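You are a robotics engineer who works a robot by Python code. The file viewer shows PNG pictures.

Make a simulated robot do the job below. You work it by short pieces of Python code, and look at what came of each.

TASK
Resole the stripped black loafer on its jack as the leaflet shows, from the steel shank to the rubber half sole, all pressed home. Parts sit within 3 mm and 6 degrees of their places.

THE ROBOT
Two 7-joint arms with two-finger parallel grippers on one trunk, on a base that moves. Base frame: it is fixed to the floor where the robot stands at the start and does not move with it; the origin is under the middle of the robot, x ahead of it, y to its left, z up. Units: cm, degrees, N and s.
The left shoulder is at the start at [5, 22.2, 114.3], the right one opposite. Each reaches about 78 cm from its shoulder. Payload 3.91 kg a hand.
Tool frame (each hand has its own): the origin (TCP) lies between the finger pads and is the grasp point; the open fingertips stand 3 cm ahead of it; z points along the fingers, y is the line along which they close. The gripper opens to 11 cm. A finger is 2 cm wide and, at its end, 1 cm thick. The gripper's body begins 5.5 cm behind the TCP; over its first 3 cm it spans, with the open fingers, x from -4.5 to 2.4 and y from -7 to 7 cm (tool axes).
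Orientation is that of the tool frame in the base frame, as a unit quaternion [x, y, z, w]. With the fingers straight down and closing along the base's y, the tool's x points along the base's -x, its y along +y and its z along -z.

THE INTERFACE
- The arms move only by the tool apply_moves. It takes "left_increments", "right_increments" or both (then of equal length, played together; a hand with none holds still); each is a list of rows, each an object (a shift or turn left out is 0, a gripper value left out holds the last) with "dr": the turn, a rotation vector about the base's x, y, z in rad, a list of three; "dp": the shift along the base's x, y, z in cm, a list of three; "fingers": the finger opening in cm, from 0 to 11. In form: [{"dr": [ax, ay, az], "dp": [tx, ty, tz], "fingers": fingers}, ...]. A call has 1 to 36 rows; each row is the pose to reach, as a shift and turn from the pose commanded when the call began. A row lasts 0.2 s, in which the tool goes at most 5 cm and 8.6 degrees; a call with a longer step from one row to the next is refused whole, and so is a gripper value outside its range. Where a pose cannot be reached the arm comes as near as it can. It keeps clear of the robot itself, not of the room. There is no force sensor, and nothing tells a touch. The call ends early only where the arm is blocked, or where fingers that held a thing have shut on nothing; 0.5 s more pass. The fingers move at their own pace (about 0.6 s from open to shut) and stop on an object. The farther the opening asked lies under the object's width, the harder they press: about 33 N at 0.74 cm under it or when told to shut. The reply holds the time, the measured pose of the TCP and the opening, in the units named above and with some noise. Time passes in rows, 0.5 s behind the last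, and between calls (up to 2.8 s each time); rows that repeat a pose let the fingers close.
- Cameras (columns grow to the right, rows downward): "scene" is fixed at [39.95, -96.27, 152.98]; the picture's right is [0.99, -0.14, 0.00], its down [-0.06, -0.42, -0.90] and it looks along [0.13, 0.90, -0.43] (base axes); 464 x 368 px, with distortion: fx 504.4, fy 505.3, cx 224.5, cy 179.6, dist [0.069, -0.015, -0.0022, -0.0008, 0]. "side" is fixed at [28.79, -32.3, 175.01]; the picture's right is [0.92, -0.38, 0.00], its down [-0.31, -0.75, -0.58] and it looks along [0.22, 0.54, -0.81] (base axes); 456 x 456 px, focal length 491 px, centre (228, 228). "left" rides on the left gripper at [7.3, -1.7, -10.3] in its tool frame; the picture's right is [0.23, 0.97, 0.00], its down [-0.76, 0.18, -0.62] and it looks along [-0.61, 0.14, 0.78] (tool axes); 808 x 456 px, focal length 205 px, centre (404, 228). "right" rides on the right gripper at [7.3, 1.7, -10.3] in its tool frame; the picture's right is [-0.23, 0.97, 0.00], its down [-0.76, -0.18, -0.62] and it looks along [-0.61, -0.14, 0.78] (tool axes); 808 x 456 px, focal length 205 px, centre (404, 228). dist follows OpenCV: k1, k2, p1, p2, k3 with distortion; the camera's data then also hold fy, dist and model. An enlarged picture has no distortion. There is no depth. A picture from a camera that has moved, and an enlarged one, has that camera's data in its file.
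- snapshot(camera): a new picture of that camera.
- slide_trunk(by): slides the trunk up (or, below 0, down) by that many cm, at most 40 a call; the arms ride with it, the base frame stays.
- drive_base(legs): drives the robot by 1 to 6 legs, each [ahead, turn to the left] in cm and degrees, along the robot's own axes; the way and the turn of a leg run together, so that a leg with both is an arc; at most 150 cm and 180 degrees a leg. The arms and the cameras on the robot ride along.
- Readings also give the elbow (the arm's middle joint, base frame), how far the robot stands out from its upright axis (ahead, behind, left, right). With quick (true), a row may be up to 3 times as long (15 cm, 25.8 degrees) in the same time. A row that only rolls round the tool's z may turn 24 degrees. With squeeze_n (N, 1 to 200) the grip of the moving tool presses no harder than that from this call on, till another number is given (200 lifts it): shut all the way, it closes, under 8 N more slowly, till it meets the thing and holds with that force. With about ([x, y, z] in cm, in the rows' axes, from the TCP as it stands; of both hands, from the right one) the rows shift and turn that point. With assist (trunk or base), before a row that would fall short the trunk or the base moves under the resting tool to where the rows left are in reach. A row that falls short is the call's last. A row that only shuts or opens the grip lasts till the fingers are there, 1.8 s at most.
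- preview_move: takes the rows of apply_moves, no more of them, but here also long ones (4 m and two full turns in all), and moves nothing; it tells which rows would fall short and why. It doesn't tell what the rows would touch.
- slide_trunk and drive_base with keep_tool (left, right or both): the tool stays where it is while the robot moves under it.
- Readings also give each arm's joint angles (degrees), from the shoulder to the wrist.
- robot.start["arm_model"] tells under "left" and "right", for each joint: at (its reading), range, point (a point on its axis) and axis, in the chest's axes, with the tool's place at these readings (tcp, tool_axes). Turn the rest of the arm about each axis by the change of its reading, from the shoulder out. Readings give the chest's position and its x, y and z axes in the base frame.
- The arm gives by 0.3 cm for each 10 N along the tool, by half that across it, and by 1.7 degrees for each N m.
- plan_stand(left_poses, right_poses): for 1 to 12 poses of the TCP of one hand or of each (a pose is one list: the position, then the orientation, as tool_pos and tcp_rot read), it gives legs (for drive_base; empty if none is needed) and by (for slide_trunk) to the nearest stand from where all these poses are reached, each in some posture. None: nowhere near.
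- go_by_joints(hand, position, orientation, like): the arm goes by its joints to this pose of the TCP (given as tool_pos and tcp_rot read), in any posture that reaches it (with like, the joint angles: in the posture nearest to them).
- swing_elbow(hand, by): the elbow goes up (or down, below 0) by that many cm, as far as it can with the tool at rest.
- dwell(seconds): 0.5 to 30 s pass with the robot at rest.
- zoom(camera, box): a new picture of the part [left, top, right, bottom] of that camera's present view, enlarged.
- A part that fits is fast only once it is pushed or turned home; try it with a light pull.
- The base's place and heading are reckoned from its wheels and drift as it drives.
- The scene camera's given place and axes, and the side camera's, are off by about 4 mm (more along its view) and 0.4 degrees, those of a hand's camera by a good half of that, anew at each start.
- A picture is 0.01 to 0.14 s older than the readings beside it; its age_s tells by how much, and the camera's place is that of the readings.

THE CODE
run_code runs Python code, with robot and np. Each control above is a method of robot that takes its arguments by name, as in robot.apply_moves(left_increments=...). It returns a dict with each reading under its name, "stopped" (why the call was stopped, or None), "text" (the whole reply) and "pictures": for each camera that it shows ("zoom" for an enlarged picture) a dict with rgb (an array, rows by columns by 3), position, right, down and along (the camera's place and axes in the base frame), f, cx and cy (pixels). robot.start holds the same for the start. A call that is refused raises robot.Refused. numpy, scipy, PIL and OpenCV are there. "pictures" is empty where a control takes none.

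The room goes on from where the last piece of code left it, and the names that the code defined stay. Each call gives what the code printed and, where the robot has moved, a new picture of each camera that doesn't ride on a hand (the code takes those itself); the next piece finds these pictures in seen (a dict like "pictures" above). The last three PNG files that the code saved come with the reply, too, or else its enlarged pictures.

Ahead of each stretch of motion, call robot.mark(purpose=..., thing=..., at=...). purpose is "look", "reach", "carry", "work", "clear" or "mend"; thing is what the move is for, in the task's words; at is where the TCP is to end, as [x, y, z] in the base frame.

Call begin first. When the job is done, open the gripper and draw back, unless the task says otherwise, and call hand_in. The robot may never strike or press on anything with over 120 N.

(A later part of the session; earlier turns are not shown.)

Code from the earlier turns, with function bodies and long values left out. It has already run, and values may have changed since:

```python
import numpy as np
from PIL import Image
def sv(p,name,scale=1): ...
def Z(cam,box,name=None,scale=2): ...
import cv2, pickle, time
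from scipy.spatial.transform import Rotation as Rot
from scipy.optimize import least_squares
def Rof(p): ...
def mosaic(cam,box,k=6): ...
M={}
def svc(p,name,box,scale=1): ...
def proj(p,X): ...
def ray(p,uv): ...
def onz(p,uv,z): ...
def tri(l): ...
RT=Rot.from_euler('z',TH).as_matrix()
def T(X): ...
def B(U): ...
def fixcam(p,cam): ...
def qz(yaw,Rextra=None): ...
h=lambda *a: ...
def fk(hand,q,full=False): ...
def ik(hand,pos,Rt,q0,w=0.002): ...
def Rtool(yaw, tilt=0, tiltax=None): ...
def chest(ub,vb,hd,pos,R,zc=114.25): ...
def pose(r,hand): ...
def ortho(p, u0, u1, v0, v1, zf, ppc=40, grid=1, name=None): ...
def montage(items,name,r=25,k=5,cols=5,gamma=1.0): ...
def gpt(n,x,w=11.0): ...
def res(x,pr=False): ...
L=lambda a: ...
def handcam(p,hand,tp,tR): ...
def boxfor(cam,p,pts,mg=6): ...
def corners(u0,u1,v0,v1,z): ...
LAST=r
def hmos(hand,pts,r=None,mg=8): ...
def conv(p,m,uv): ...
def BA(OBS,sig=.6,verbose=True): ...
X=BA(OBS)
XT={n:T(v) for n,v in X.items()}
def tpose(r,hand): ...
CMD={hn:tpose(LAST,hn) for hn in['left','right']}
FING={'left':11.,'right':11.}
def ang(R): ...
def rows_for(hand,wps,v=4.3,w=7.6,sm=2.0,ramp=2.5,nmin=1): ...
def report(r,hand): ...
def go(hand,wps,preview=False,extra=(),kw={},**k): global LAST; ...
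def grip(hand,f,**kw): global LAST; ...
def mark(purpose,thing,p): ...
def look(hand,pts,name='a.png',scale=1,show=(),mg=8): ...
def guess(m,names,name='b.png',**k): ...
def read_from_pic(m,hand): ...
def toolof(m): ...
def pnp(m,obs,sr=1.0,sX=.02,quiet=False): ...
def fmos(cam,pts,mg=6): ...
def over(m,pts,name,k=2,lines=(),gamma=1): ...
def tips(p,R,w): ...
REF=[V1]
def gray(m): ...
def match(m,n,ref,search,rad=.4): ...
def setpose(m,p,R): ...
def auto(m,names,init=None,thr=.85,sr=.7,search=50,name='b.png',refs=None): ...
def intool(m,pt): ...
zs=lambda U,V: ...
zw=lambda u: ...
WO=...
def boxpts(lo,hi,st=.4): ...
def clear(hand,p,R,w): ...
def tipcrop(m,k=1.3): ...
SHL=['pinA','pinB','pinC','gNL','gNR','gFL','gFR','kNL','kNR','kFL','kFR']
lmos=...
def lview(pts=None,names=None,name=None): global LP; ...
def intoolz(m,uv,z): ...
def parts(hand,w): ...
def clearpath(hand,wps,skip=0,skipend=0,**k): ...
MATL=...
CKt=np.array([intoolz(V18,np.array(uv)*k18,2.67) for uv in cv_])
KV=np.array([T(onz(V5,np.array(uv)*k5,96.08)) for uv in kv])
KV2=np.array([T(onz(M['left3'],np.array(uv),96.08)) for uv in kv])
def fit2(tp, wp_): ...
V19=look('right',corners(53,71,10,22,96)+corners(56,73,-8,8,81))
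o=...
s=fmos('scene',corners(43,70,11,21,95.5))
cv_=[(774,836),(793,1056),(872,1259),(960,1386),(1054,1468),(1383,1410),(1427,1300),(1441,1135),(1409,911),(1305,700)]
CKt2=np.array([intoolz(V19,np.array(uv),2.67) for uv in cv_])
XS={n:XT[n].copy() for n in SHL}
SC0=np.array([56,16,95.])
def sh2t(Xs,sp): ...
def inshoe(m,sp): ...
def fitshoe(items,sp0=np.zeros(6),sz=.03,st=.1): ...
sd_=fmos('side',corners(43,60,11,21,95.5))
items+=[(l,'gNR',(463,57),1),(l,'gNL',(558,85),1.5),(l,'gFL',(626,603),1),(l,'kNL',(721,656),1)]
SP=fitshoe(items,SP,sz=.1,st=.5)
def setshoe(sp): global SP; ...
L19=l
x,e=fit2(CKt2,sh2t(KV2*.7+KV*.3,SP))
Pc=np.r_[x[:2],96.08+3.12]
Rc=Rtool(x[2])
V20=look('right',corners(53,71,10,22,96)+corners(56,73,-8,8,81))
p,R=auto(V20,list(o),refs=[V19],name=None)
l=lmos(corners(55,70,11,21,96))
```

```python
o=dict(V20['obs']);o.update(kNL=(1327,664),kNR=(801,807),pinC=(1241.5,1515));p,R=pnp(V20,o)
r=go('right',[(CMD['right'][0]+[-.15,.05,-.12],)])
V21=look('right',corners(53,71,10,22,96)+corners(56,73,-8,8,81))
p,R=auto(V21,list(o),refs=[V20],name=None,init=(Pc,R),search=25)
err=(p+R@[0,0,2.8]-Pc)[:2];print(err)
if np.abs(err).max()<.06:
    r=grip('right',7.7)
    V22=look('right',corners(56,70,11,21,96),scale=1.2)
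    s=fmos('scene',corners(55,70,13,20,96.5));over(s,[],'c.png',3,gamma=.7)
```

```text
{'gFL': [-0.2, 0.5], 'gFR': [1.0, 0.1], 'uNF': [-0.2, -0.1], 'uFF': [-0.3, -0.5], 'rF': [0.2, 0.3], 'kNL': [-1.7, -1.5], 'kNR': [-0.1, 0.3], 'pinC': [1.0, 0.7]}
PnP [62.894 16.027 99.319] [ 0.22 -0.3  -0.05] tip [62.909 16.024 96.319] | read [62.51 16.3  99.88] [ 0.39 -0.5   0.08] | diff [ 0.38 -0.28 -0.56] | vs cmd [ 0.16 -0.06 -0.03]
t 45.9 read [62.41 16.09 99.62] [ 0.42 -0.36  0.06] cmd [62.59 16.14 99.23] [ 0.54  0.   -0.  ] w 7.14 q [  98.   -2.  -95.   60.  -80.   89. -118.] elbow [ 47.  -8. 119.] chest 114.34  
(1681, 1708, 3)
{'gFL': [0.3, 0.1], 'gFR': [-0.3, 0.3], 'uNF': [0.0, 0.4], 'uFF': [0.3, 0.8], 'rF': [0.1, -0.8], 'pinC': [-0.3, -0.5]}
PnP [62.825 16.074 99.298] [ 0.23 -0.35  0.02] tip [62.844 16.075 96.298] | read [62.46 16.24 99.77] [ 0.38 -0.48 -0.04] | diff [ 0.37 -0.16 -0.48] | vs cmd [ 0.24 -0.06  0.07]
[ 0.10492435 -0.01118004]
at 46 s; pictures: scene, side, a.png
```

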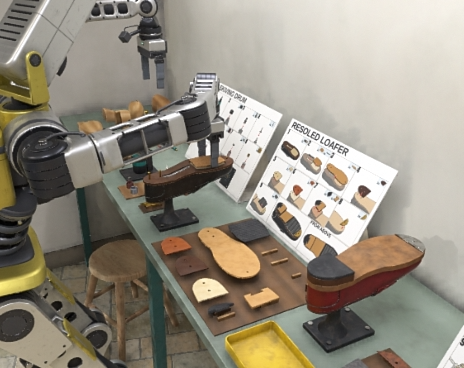

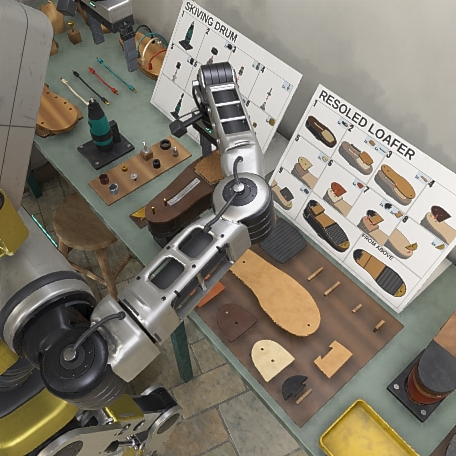

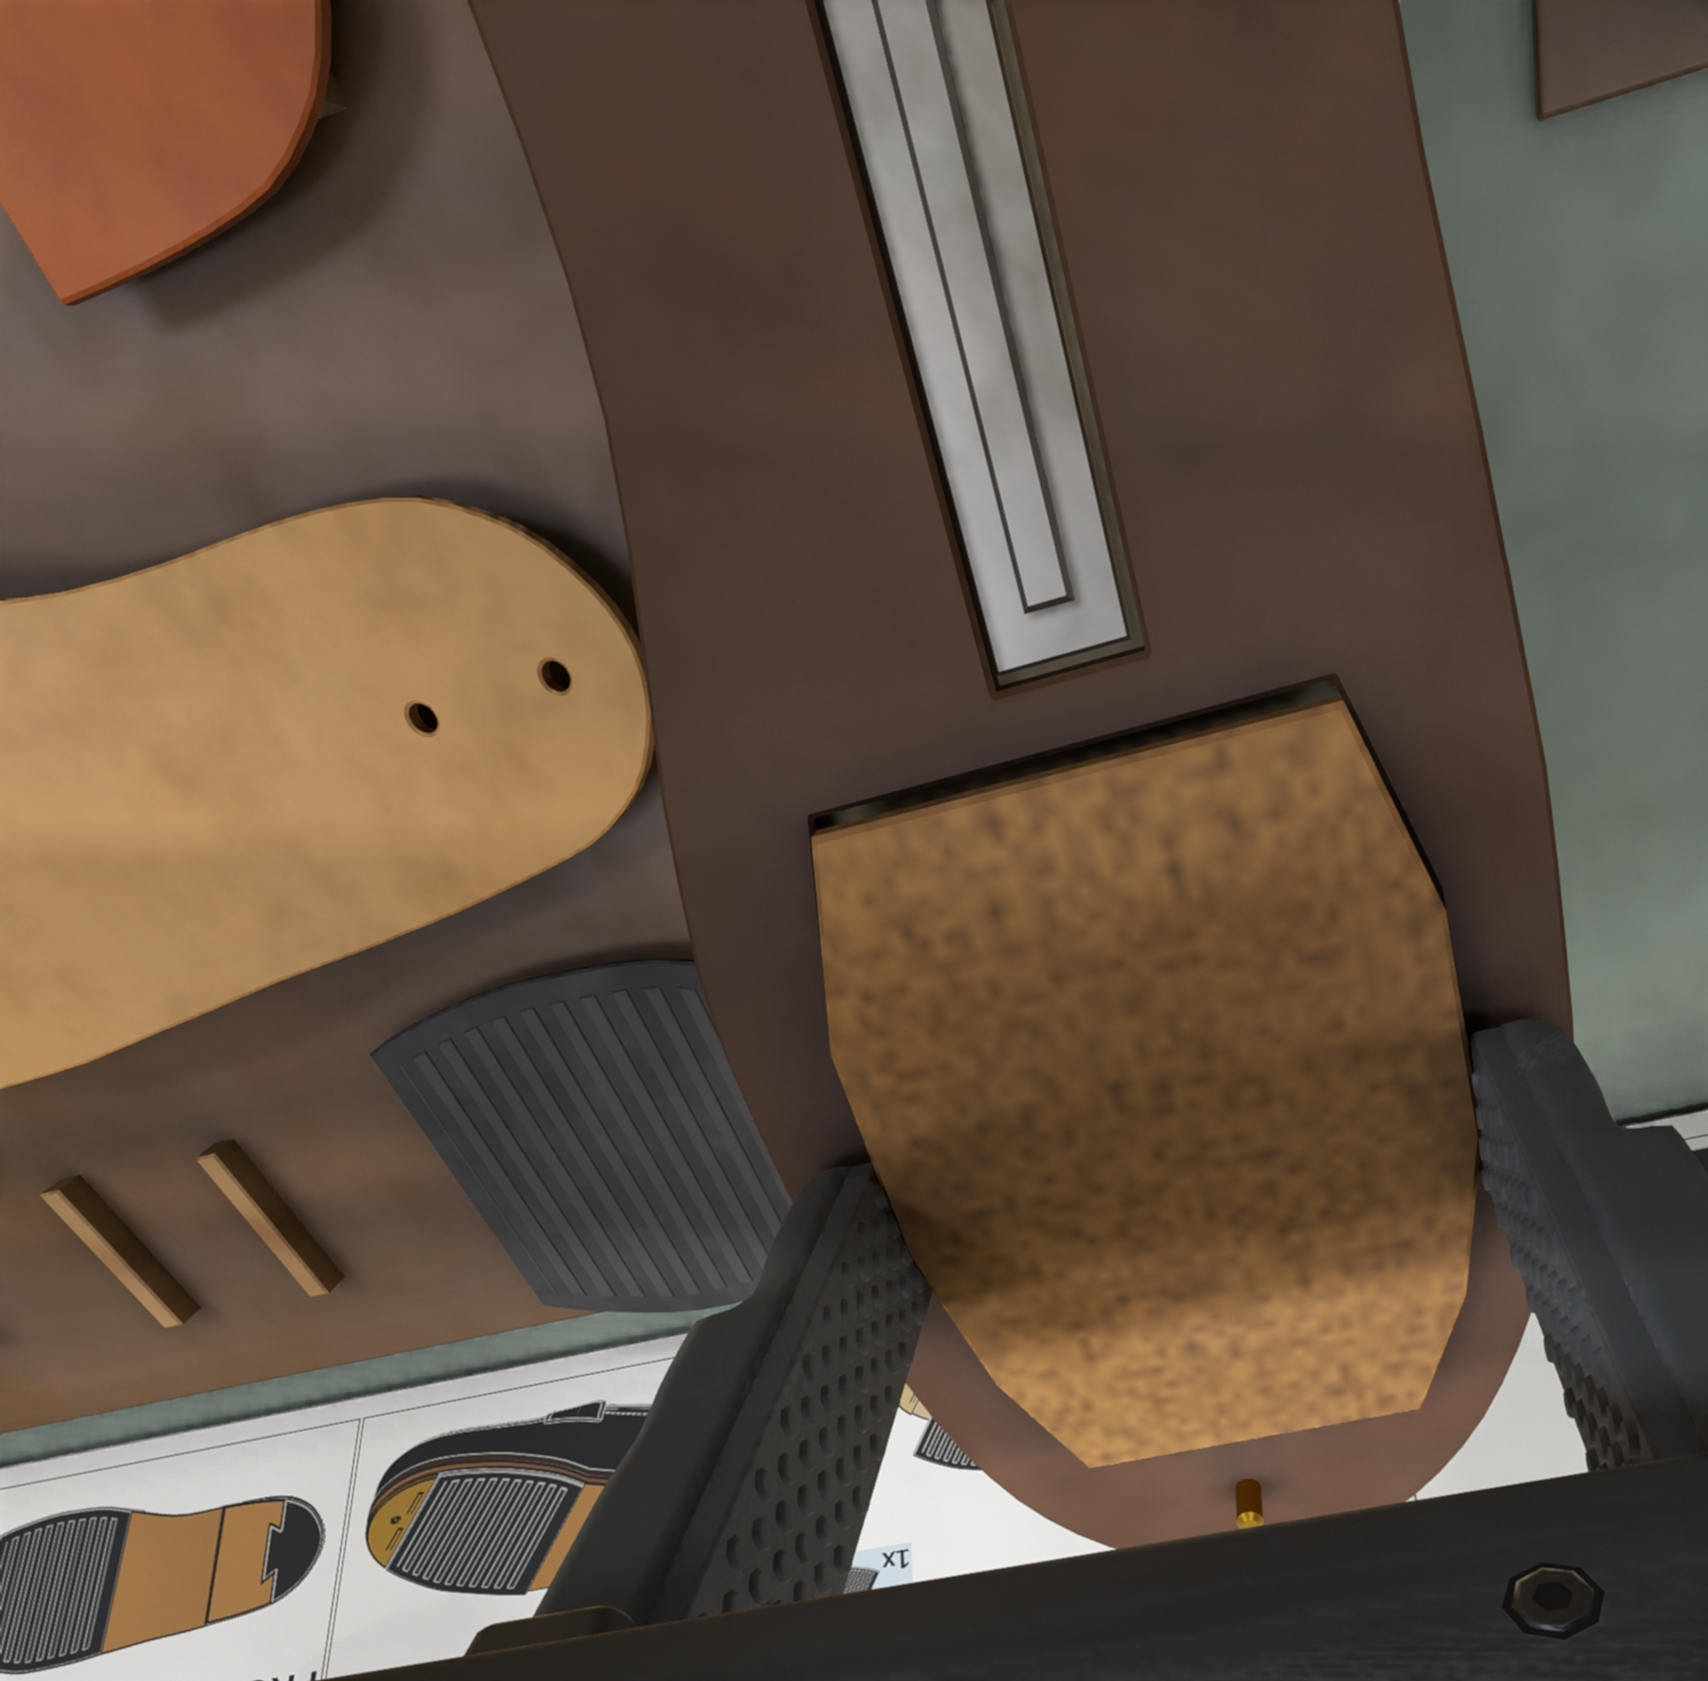

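```python
r=go('right',[(CMD['right'][0]+[-.105,.0,0],)])
V21=look('right',corners(53,71,10,22,96)+corners(56,73,-8,8,81))
p,R=auto(V21,list(o),refs=[V20],name=None,init=(Pc+[0,0,.08],R),search=25)
err=(p+R@[0,0,2.8]-Pc)[:2];print(err)
if np.abs(err).max()<.06:
    r=grip('right',7.7)
    V22=look('right',corners(56,70,11,21,96),scale=1.2)
    s=fmos('scene',corners(55,70,13,20,96.5));over(s,[],'c.png',3,gamma=.7)
```

```text
t 46.3 read [62.27 16.13 99.7 ] [ 0.42 -0.36  0.06] cmd [62.48 16.14 99.23] [ 0.54  0.   -0.  ] w 7.14 q [  98.   -2.  -95.   60.  -80.   89. -118.] elbow [ 47.  -8. 119.] chest 114.34  
(1683, 1694, 3)
{'gFL': [0.0, -0.0], 'gFR': [-0.0, 0.0], 'uNF': [-0.2, -0.1], 'uFF': [0.2, 0.1], 'rF': [0.0, 0.0]}
PnP [62.756 16.089 99.162] [ 0.24 -0.29 -0.08] tip [62.772 16.085 96.162] | read [62.4  16.32 99.67] [ 0.35 -0.53  0.04] | diff [ 0.36 -0.23 -0.5 ] | vs cmd [ 0.27 -0.05 -0.07]
[ 0.03308161 -0.00075282]
t 46.9 read [62.29 16.11 99.71] [ 0.19 -0.05  0.34] cmd [62.48 16.14 99.23] [ 0.54  0.   -0.  ] w 7.7 q [  98.   -2.  -95.   59.  -80.   89. -118.] elbow [ 47.  -8. 119.] chest 114.35  
(1247, 1121, 3)
at 47 s; pictures: scene, side, a.png, c.png
```

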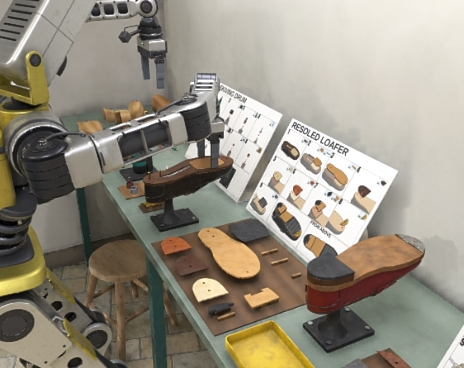

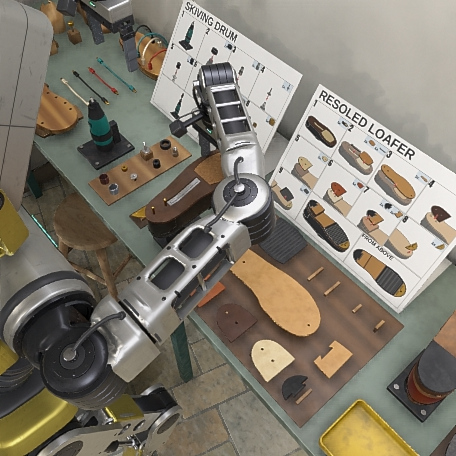

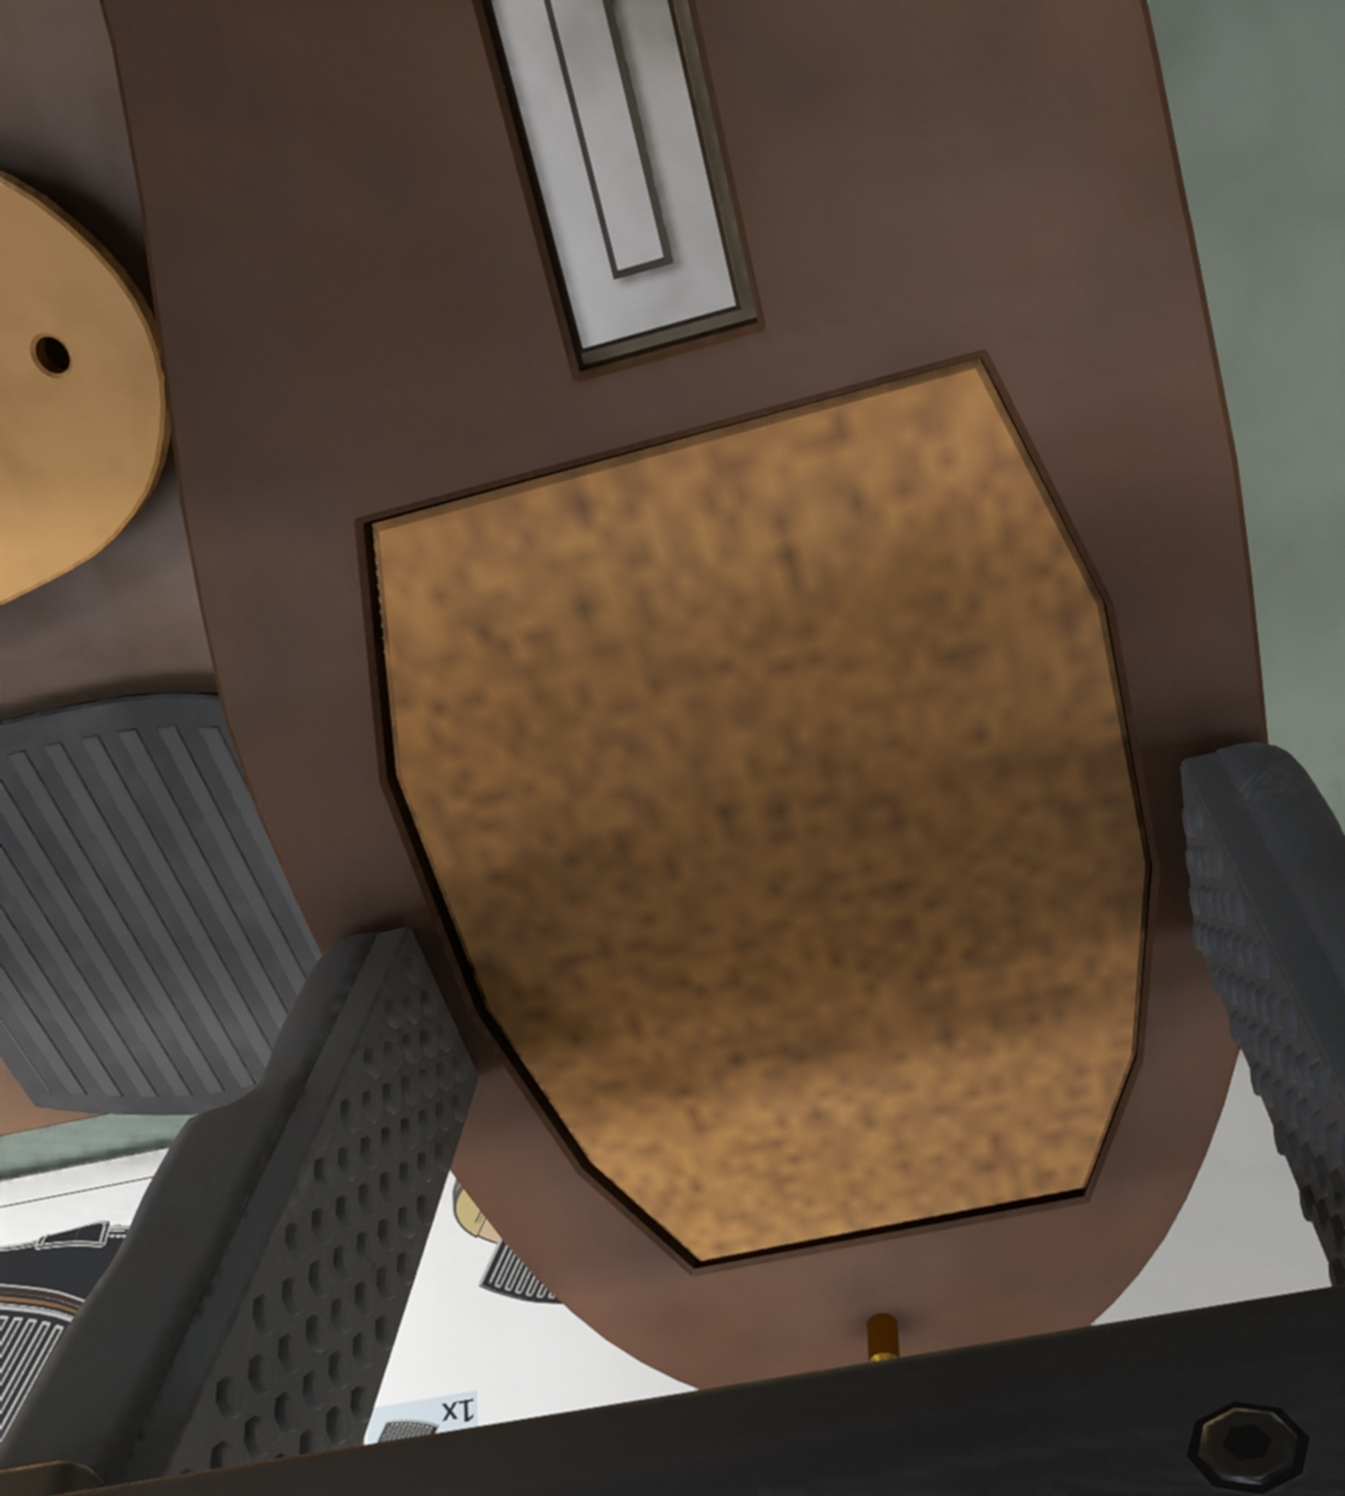

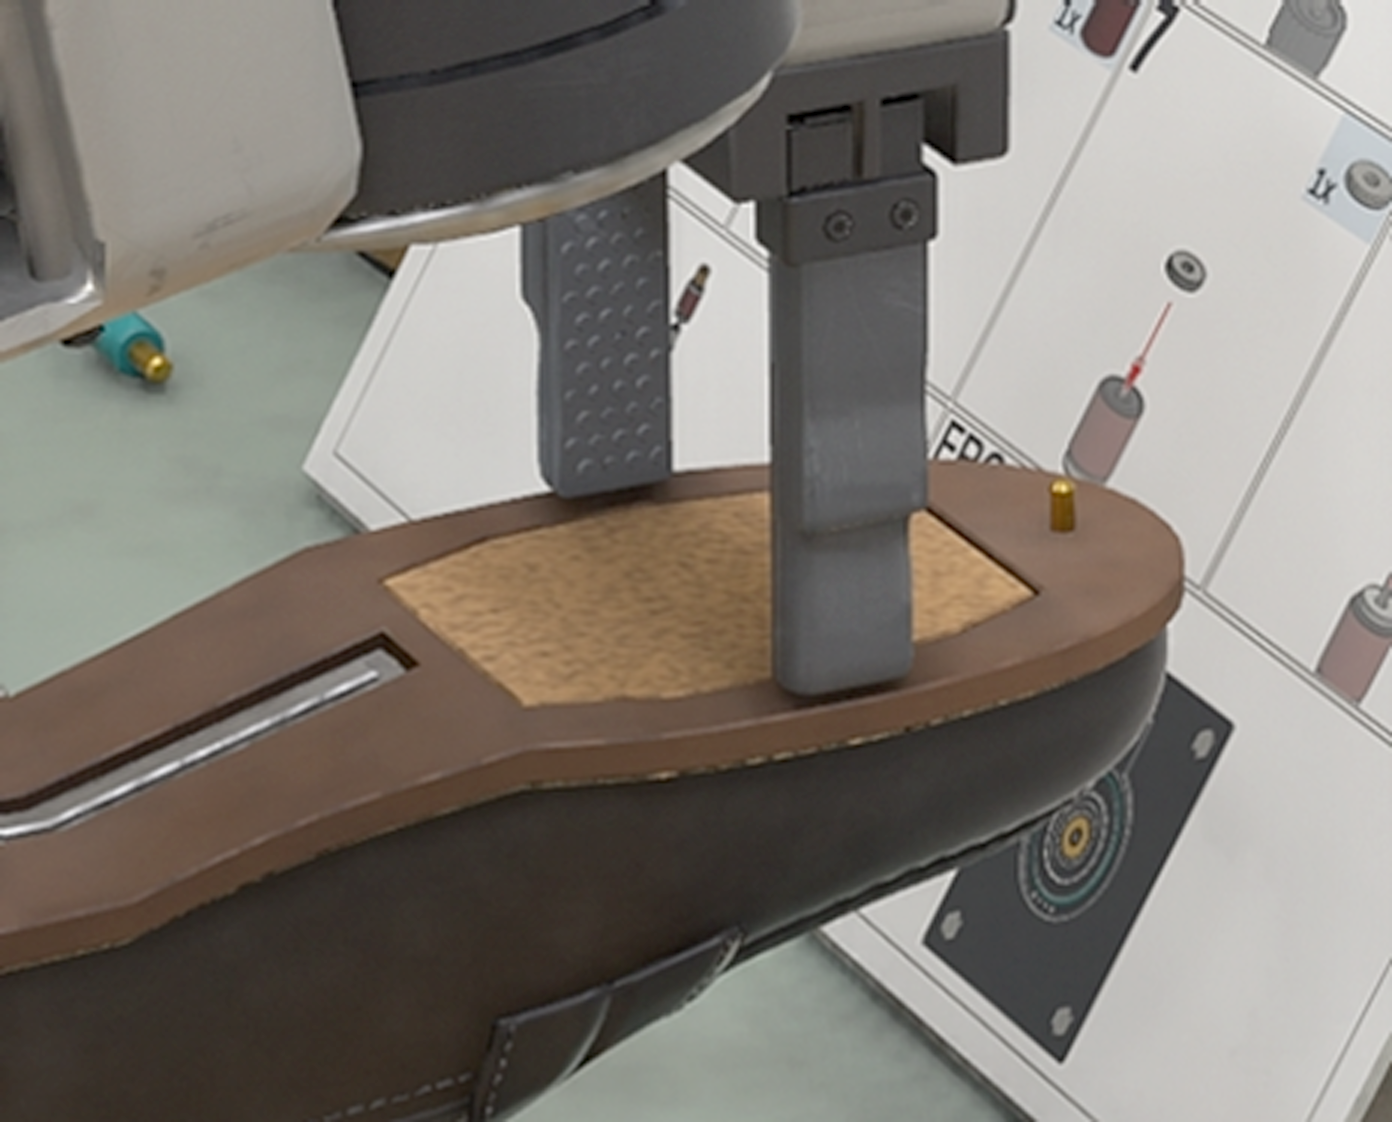

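```python
CMD['right']=(p+[-.1,0,.04],R)
Pq=np.array([62.2,16.08,99.17]);mark('work','cork filler',Pq)
def shoecheck(names=('pinA','pinB','pinC'),ref=None):
    s=fmos('scene',corners(43,70,11,21,95.5));out={}
    for n in names:
        a=match(inshoe(s,SP),n+'_',M['scene'],8)
        if a: out[n]=((a[0]-proj(s,B(XT[n]))).round(2).tolist(),round(a[1],2))
    print('shoe px',out);return s,out
for n in XS: XT[n+'_']=XS[n]
def seq(hand,steps,**kw):
    # explicit rows: (position, fingers or None)
    global LAST
    p0=CMD[hand][0];rows=[]
    for q,f in steps:
        row={'dp':L(B(np.array(q)-p0))}
        if f is not None: row['fingers']=float(f);FING[hand]=float(f)
        rows.append(row)
    r=robot.apply_moves(**{hand+'_increments':rows},**kw);LAST=r;CMD[hand]=(np.array(steps[-1][0],float),CMD[hand][1]);report(r,hand)
    if r['stopped']: print(r['text']);CMD[hand]=tpose(r,hand);raise RuntimeError('stopped')
    return r
c0=CMD['right'][0];ez=np.array([0,0,1.])
r=seq('right',[(c0+.35*ez,None),((c0+Pq)/2+.65*ez,2.0),(Pq+.65*ez,None),(Pq+.45*ez,None),(Pq+.2*ez,None),(Pq-.05*ez,None),(Pq-.35*ez,None)],squeeze_n=20)
s,out=shoecheck()
if 'pinA' in out and np.abs(out['pinA'][0]).max()<1.5:
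    r=seq('right',[(Pq-.65*ez,None),(Pq-.95*ez,None)])
    s,out=shoecheck()
over(s,[],'c.png',2.5,gamma=.7)
V23=look('right',corners(53,71,10,22,96)+corners(56,73,-8,8,81)+corners(52,62,-21,6,82))
p,R=auto(V23,list(o)+['r2','dF','d2','cF','c2','c1','x1','x3','tFF'],name=None,init=(Pq,R),search=40)
```

```text
t 49.0 read [61.82 15.97 99.46] [ 0.3  0.  -0. ] cmd [62.2  16.08 98.82] [ 0.24 -0.29 -0.08] w 2.5 q [  98.   -1.  -95.   61.  -80.   89. -117.] elbow [ 47.  -9. 119.] chest 114.35  
shoe px {'pinA': ([-0.75, -1.13], 0.99), 'pinB': ([-0.67, -0.89], 0.99), 'pinC': ([0.01, 0.25], 0.99)}
t 49.6 read [61.82 16.   99.43] [ 0.19 -0.34 -0.05] cmd [62.2  16.08 98.22] [ 0.24 -0.29 -0.08] w 2.0 q [  98.   -1.  -95.   61.  -81.   89. -117.] elbow [ 47.  -9. 119.] chest 114.37  
shoe px {'pinA': ([-0.83, -1.09], 0.99), 'pinB': ([-0.77, -0.82], 0.99), 'pinC': ([0.03, 0.26], 0.99)}
(1710, 2405, 3)
{'gFL': [-0.1, 0.4], 'gFR': [-0.1, -0.5], 'uNF': [0.1, -0.1], 'uFF': [0.1, -0.1], 'rF': [-0.1, -0.2], 'dF': [1.7, 1.5], 'd2': [-0.6, -0.2], 'x3': [0.7, 0.9], 'tFF': [-0.9, -2.3]}
PnP [62.277 15.89  99.081] [ 0.13 -0.22  0.06] tip [62.289 15.893 96.081] | read [61.78 16.08 99.39] [ 0.27 -0.38 -0.  ] | diff [ 0.5  -0.19 -0.31] | vs cmd [ 0.08 -0.19  0.86]
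at 50 s; pictures: scene, side, c.png, a.png
```

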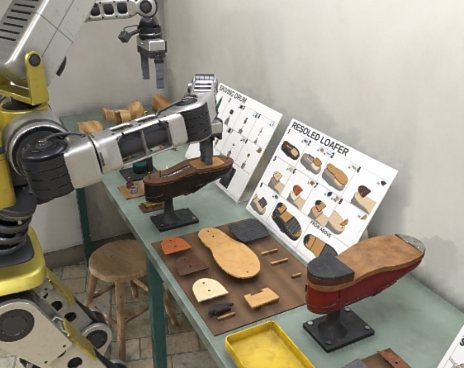

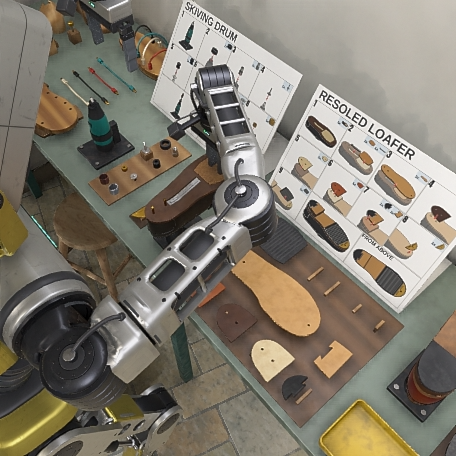

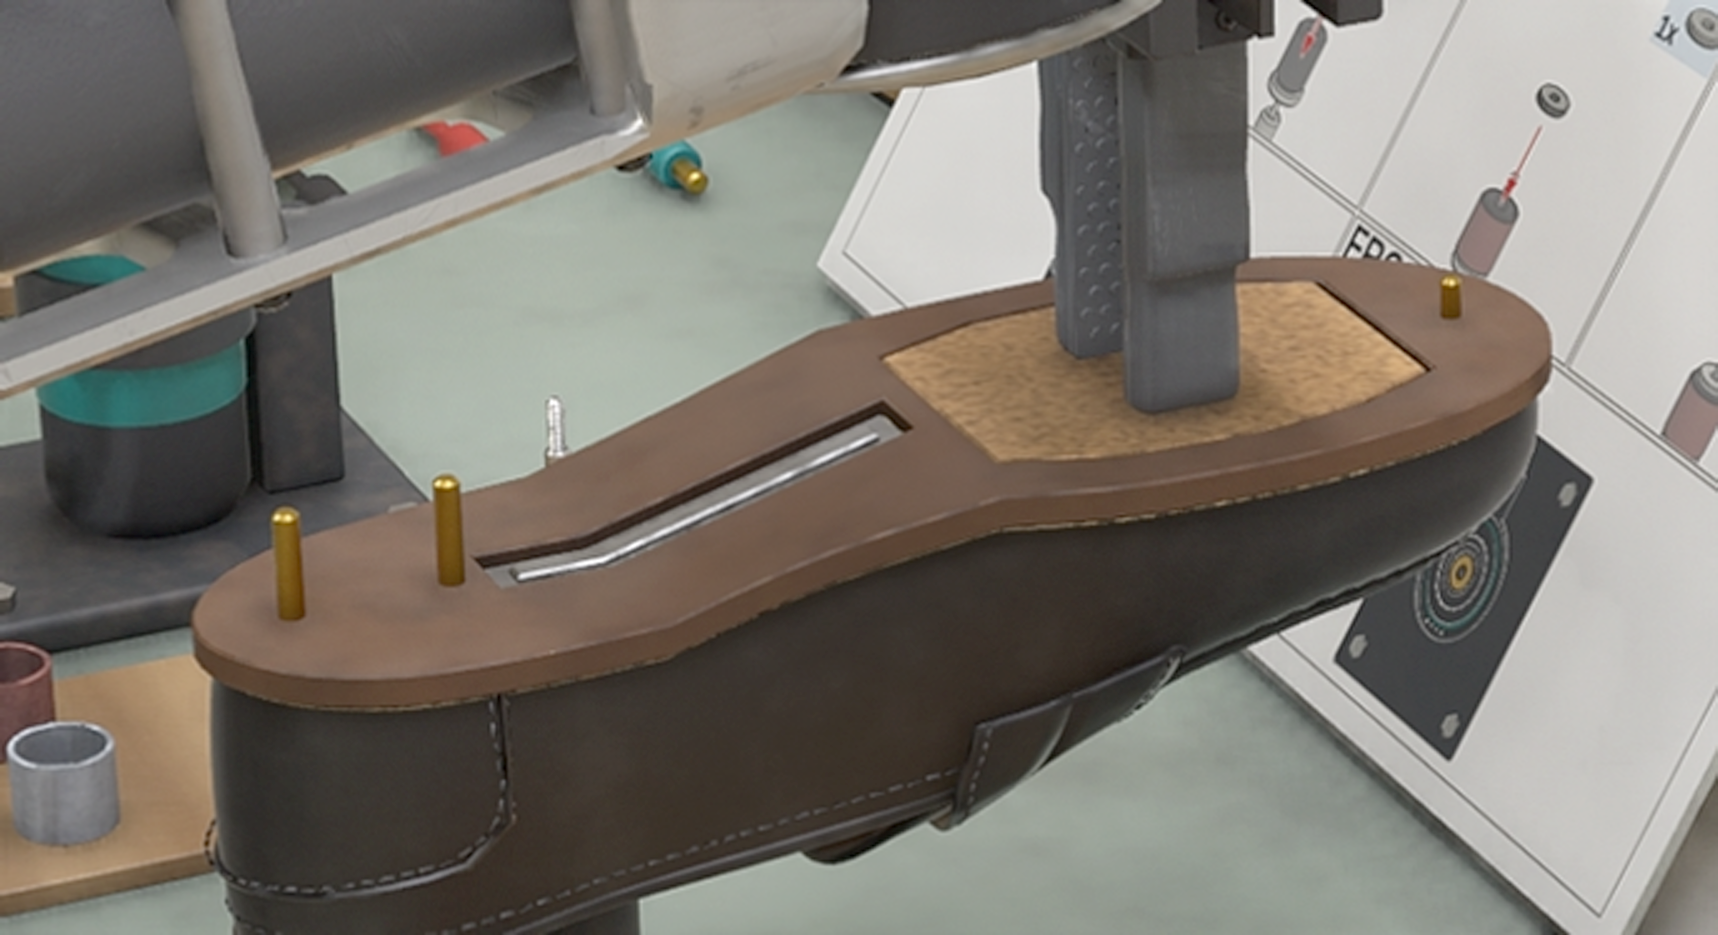

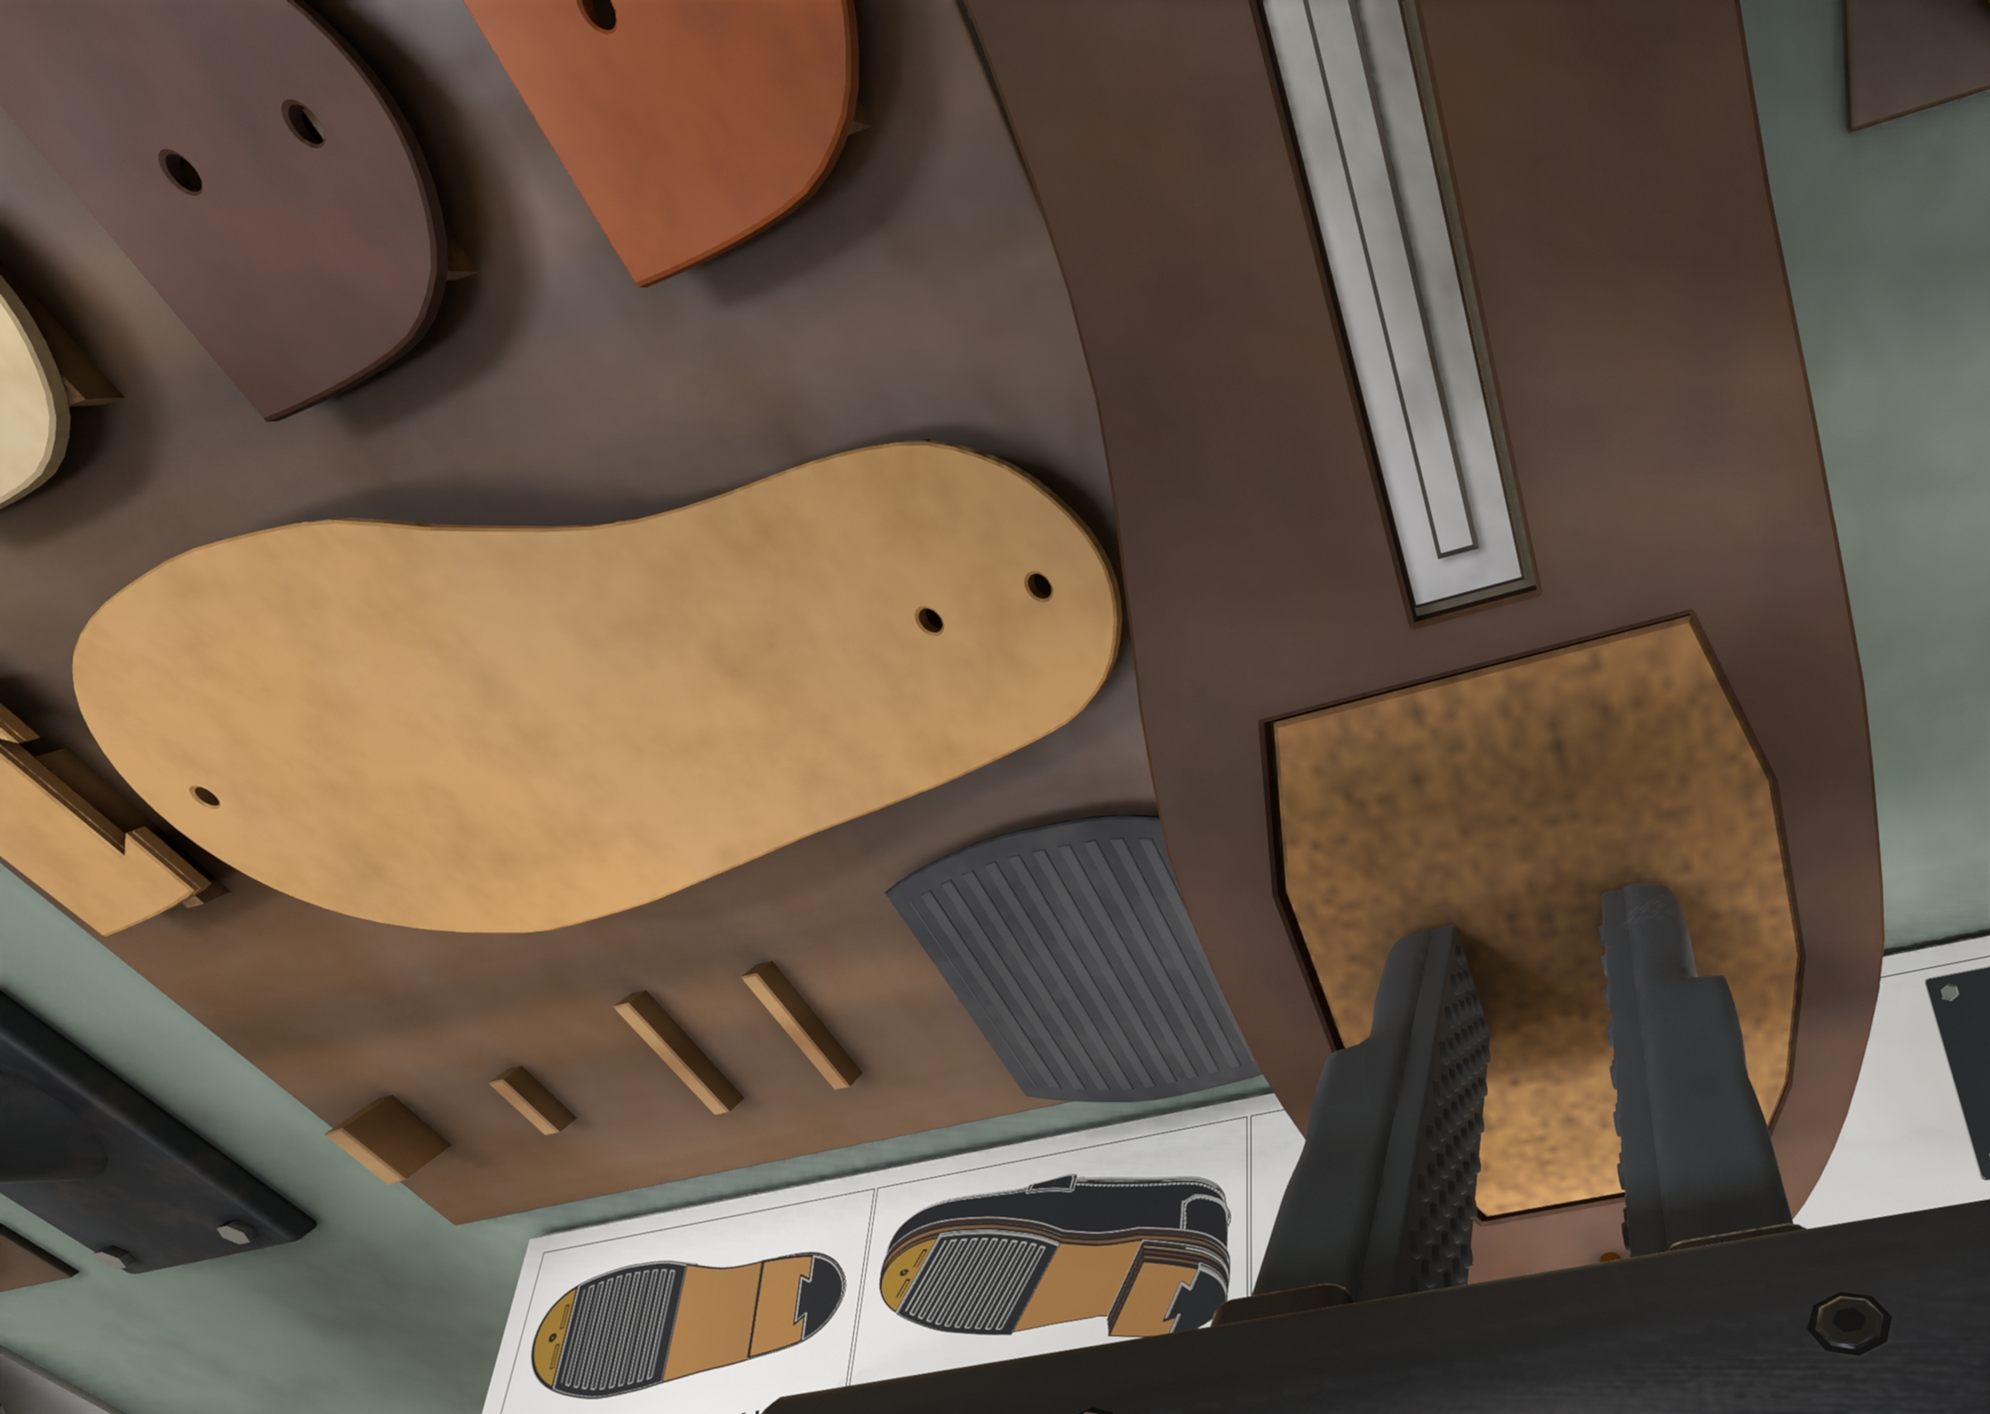

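```python
REF.append(V23);V23['obs']={n:v for n,v in V23['obs'].items() if n not in SHL}
k23=2405/1990
s=fmos('scene',corners(52,62,-22,7,82));sv(s,'b.png',2)
for n,uv,z in [('h1',(1038,585.5),81.31),('h2',(929,619.5),81.32),('h3',(205,796),82.93)]:
    q=T(onz(V23,np.array(uv)*k23,z));XT[n+'o']=T(X[n])
    a=match(s,n+'o',M['scene'],8);Xx=T(tri([(V23,np.array(uv)*k23),(s,a[0])]));print(n,q.round(2),Xx.round(2),round(a[1],2));XT[n]=np.r_[(q[:2]+Xx[:2])/2,z]
mm=cv2.moments(WO[:-1].astype(np.float32));COM=np.array([mm['m10'],mm['m01']])/mm['m00'];print(COM,mm['m00'])
def rigid2(a,b):
    a=np.asarray(a)[:,:2];b=np.asarray(b)[:,:2];ca,cb=a.mean(0),b.mean(0);A=a-ca;Bq=b-cb
    th=np.arctan2((A[:,0]*Bq[:,1]-A[:,1]*Bq[:,0]).sum(),(A*Bq).sum());R2=np.array([[np.cos(th),-np.sin(th)],[np.sin(th),np.cos(th)]])
    return (lambda x:(np.asarray(x)[...,:2]-ca)@R2.T+cb),np.degrees(th)
f2,th=rigid2([XS[n] for n in['pinA','pinB','pinC']],[XT[n] for n in['h1','h2','h3']]);print(th,f2([XS[n] for n in['pinA','pinB','pinC']]))
ol=np.c_[f2(WO),zw(WO[:,0])-96.06+82.93];over(V23,[np.r_[f2(COM),82.93]],'a.png',.8,lines=[ol])
Gs=np.r_[f2([COM[0]-1,16.17]),85.38];Rs_=Rtool(th-3);print(Gs)
c0=CMD['right'][0]
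wp=[(c0+[0,0,6],),([60,8,104],Rtool(-22),6),([57.6,-5,97],Rtool(-75),10),(Gs+[0,0,5.5],Rs_),(Gs+[0,0,1.5],Rs_)]
c=clearpath('right',wp,sm=1.5);r=go('right',wp,preview=True,sm=1.5);print(rows_for('right',wp,sm=1.5)[0][:3])
```

```text
h1 [57.    4.13 81.31] [56.99  4.14 81.32] 0.99
h2 [57.07  1.03 81.32] [57.07  1.04 81.32] 0.99
h3 [ 56.38 -19.23  82.93] [ 56.38 -19.24  82.93] 1.0
[57.4932944 16.1064586] 202.79250647544904
-90.63260865167953 [[ 57.00024476   4.14747418]
 [ 57.06044037   1.04837725]
 [ 56.38220254 -19.26271061]]
[56.98198651 -7.2253258  85.38      ]
{'body': 8.46, 'blk': 8.45, 'cam': 8.46, 'carr': 7.27, 'wrist': 15.2} fingers [ 0.1  2.3  4.8  5.   4.9  4.6  3.8  3.8  4.8  6.5  8.6 10.8 13.1 14.8 16.4 17.5 17.6 17.6]
18 every row is in reach
[{'dp': [2.6135035221425954e-06, -4.8118781420357155e-05, 0.8216339875492684], 'dr': [4.739140675949473e-09, 3.043126849117136e-08, -2.233776426726677e-06]}, {'dp': [0.000737816715412559, -0.013584386229606834, 3.2513550896808066], 'dr': [1.3379041496529202e-06, 8.591034362022465e-06, -0.0006306161718053959]}, {'dp': [0.048243048568335264, -0.8882317125053186, 5.783884547293356], 'dr': [8.748049959181561e-05, 0.0005617352918706073, -0.04123360987745315], 'fingers': 2.3636351206508364}]
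at 50 s; pictures: scene, side, b.png, a.png
```

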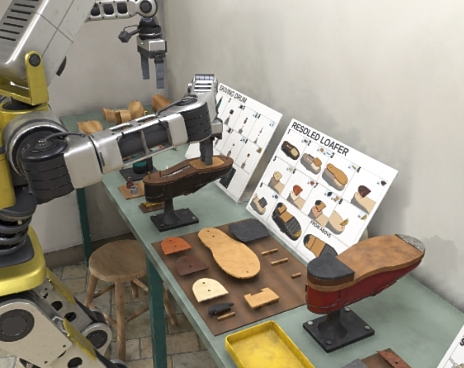

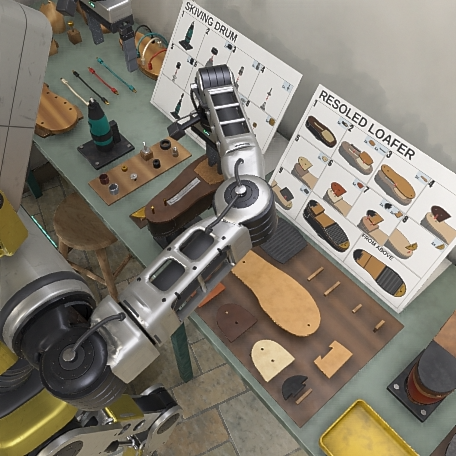

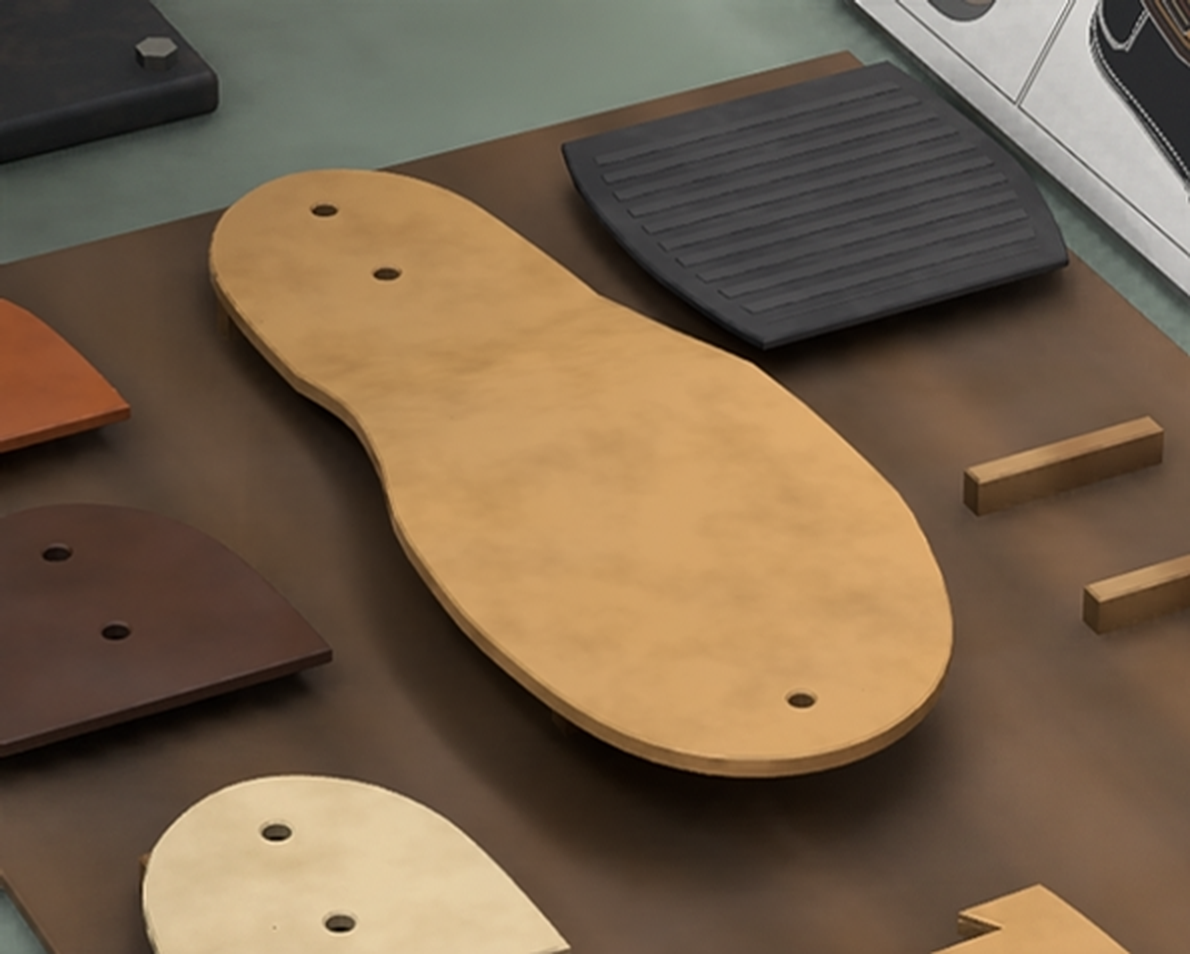

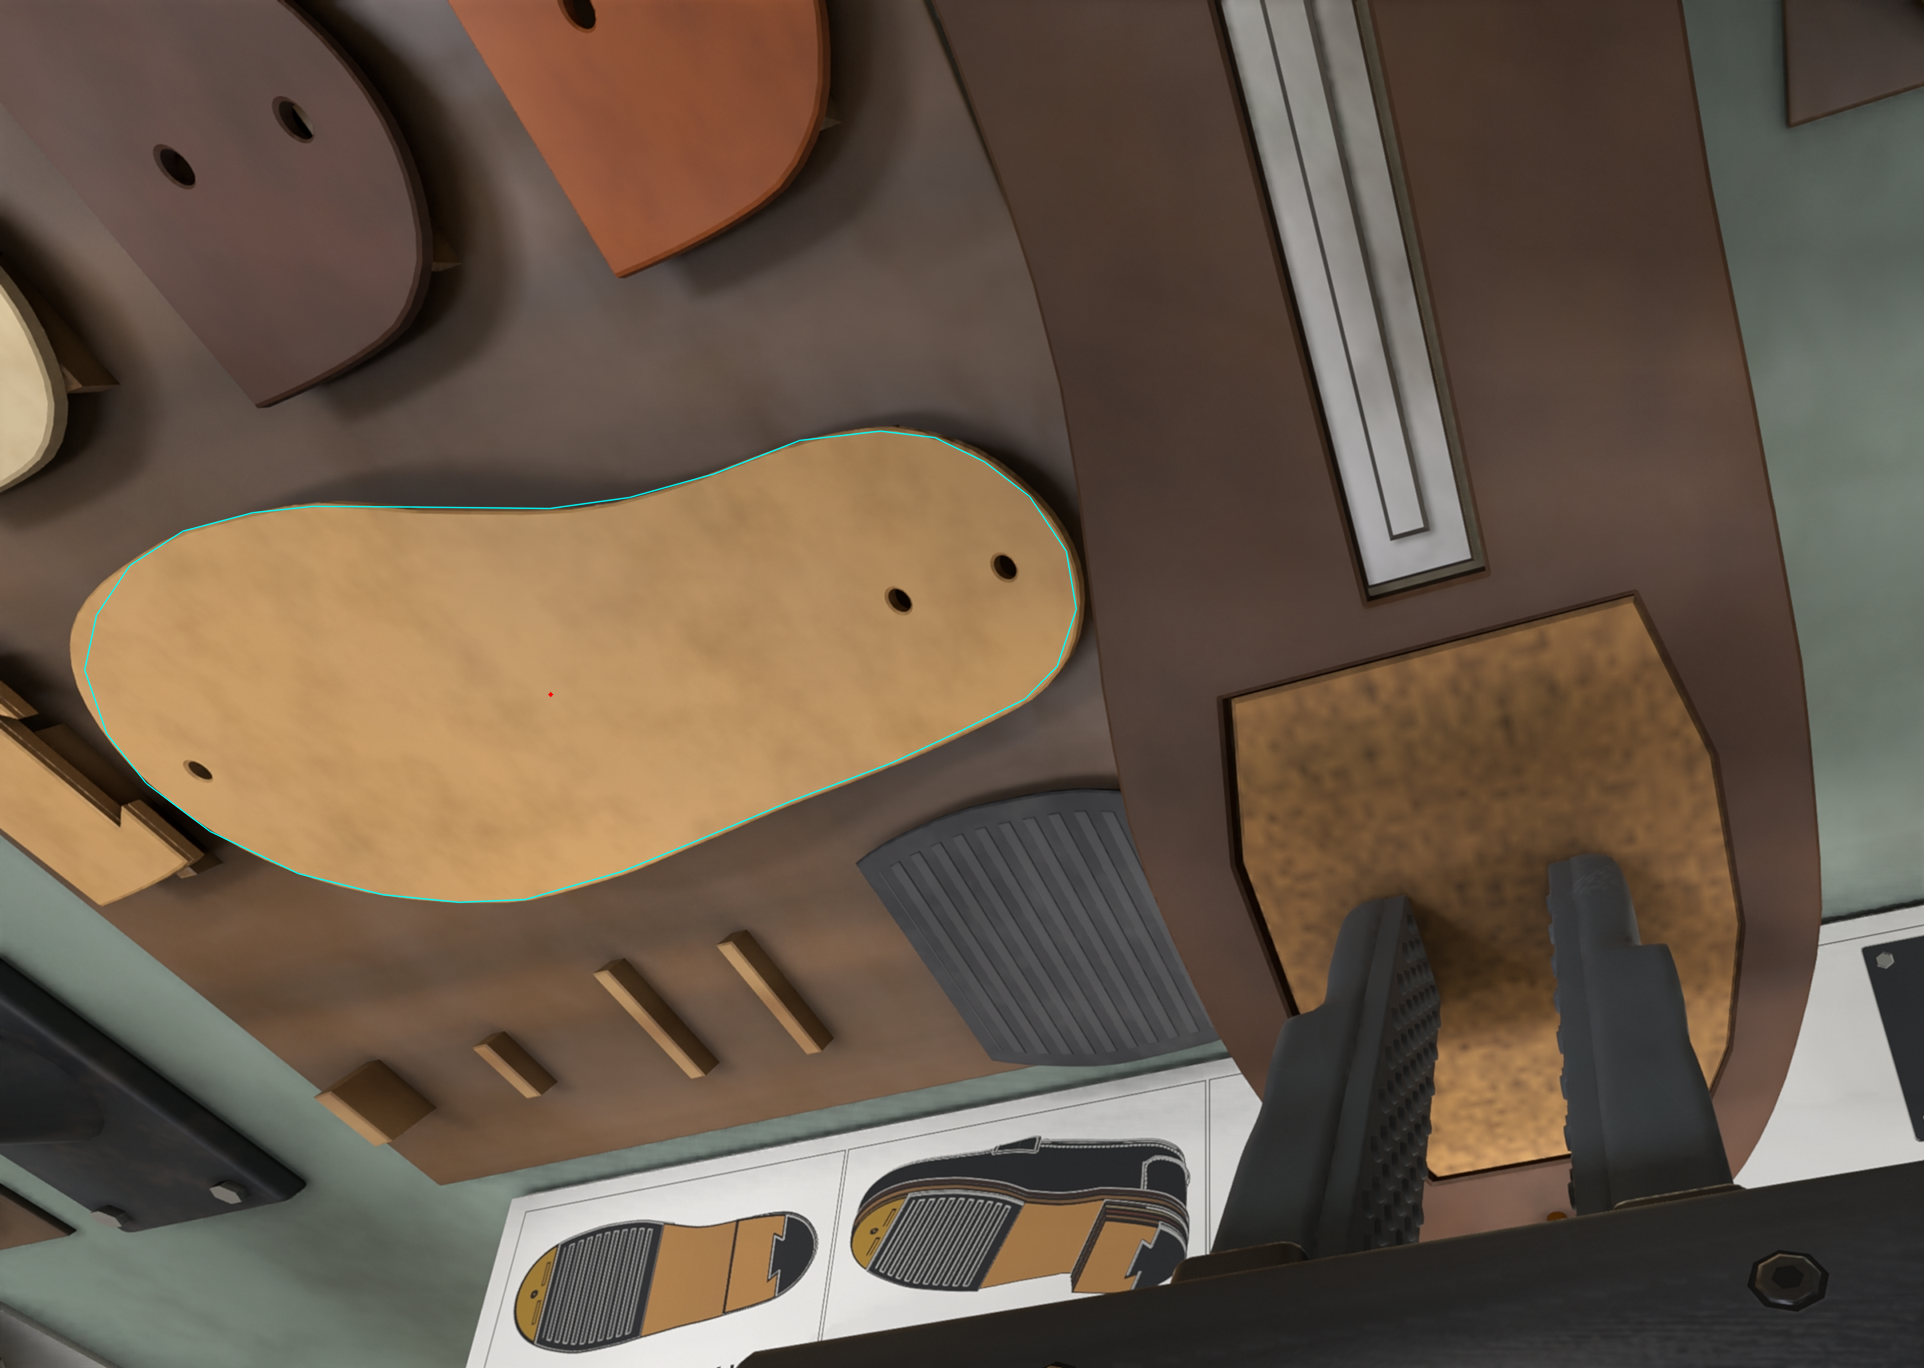

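```python
_rows_for=rows_for
def rows_for(hand,wps,pre=(),**k):
    if not len(pre): return _rows_for(hand,wps,**k)
    c=CMD[hand];CMD[hand]=(c[0]+pre[-1]*ez,c[1])
    try: rows,end,f=_rows_for(hand,wps,**k)
    finally: CMD[hand]=c
    for r_ in rows: r_['dp'][2]+=float(pre[-1])
    return [{'dp':[0.,0.,float(z)],'dr':[0.,0.,0.]} for z in pre]+rows,end,f
mark('reach','outsole',Gs)
r=go('right',wp,sm=1.5,pre=(.4,.9),kw=dict(squeeze_n=200))
V24=look('right',corners(43,70,-20,2,81.5))
p,R=auto(V24,[n for n in MATL if n[0]!='o'],search=60,name=None)
```

```text
t 53.8 read [56.85 -7.3  87.22] [-93.48  -0.22  -0.13] cmd [56.98 -7.23 86.88] [-93.63   0.    -0.  ] w 10.04 q [  93.   42. -110.  102.  -92.   72.  -26.] elbow [ 41. -30. 115.] chest 114.5  
(1797, 2722, 3)
{'uNF': [-0.2, 1.8], 'uFF': [0.0, -0.6], 'dF': [0.9, -0.7], 'd2': [-2.6, 0.4], 'r2': [-0.1, 0.5], 'rF': [0.5, -0.9]}
PnP [56.948 -7.394 86.886] [-93.5   -0.26  -0.21] tip [56.962 -7.405 83.887] | read [56.61 -7.14 87.48] [-93.47  -0.1    0.02] | diff [ 0.33 -0.25 -0.6 ] | vs cmd [-0.03 -0.17  0.01]
at 54 s; pictures: scene, side, a.png
```

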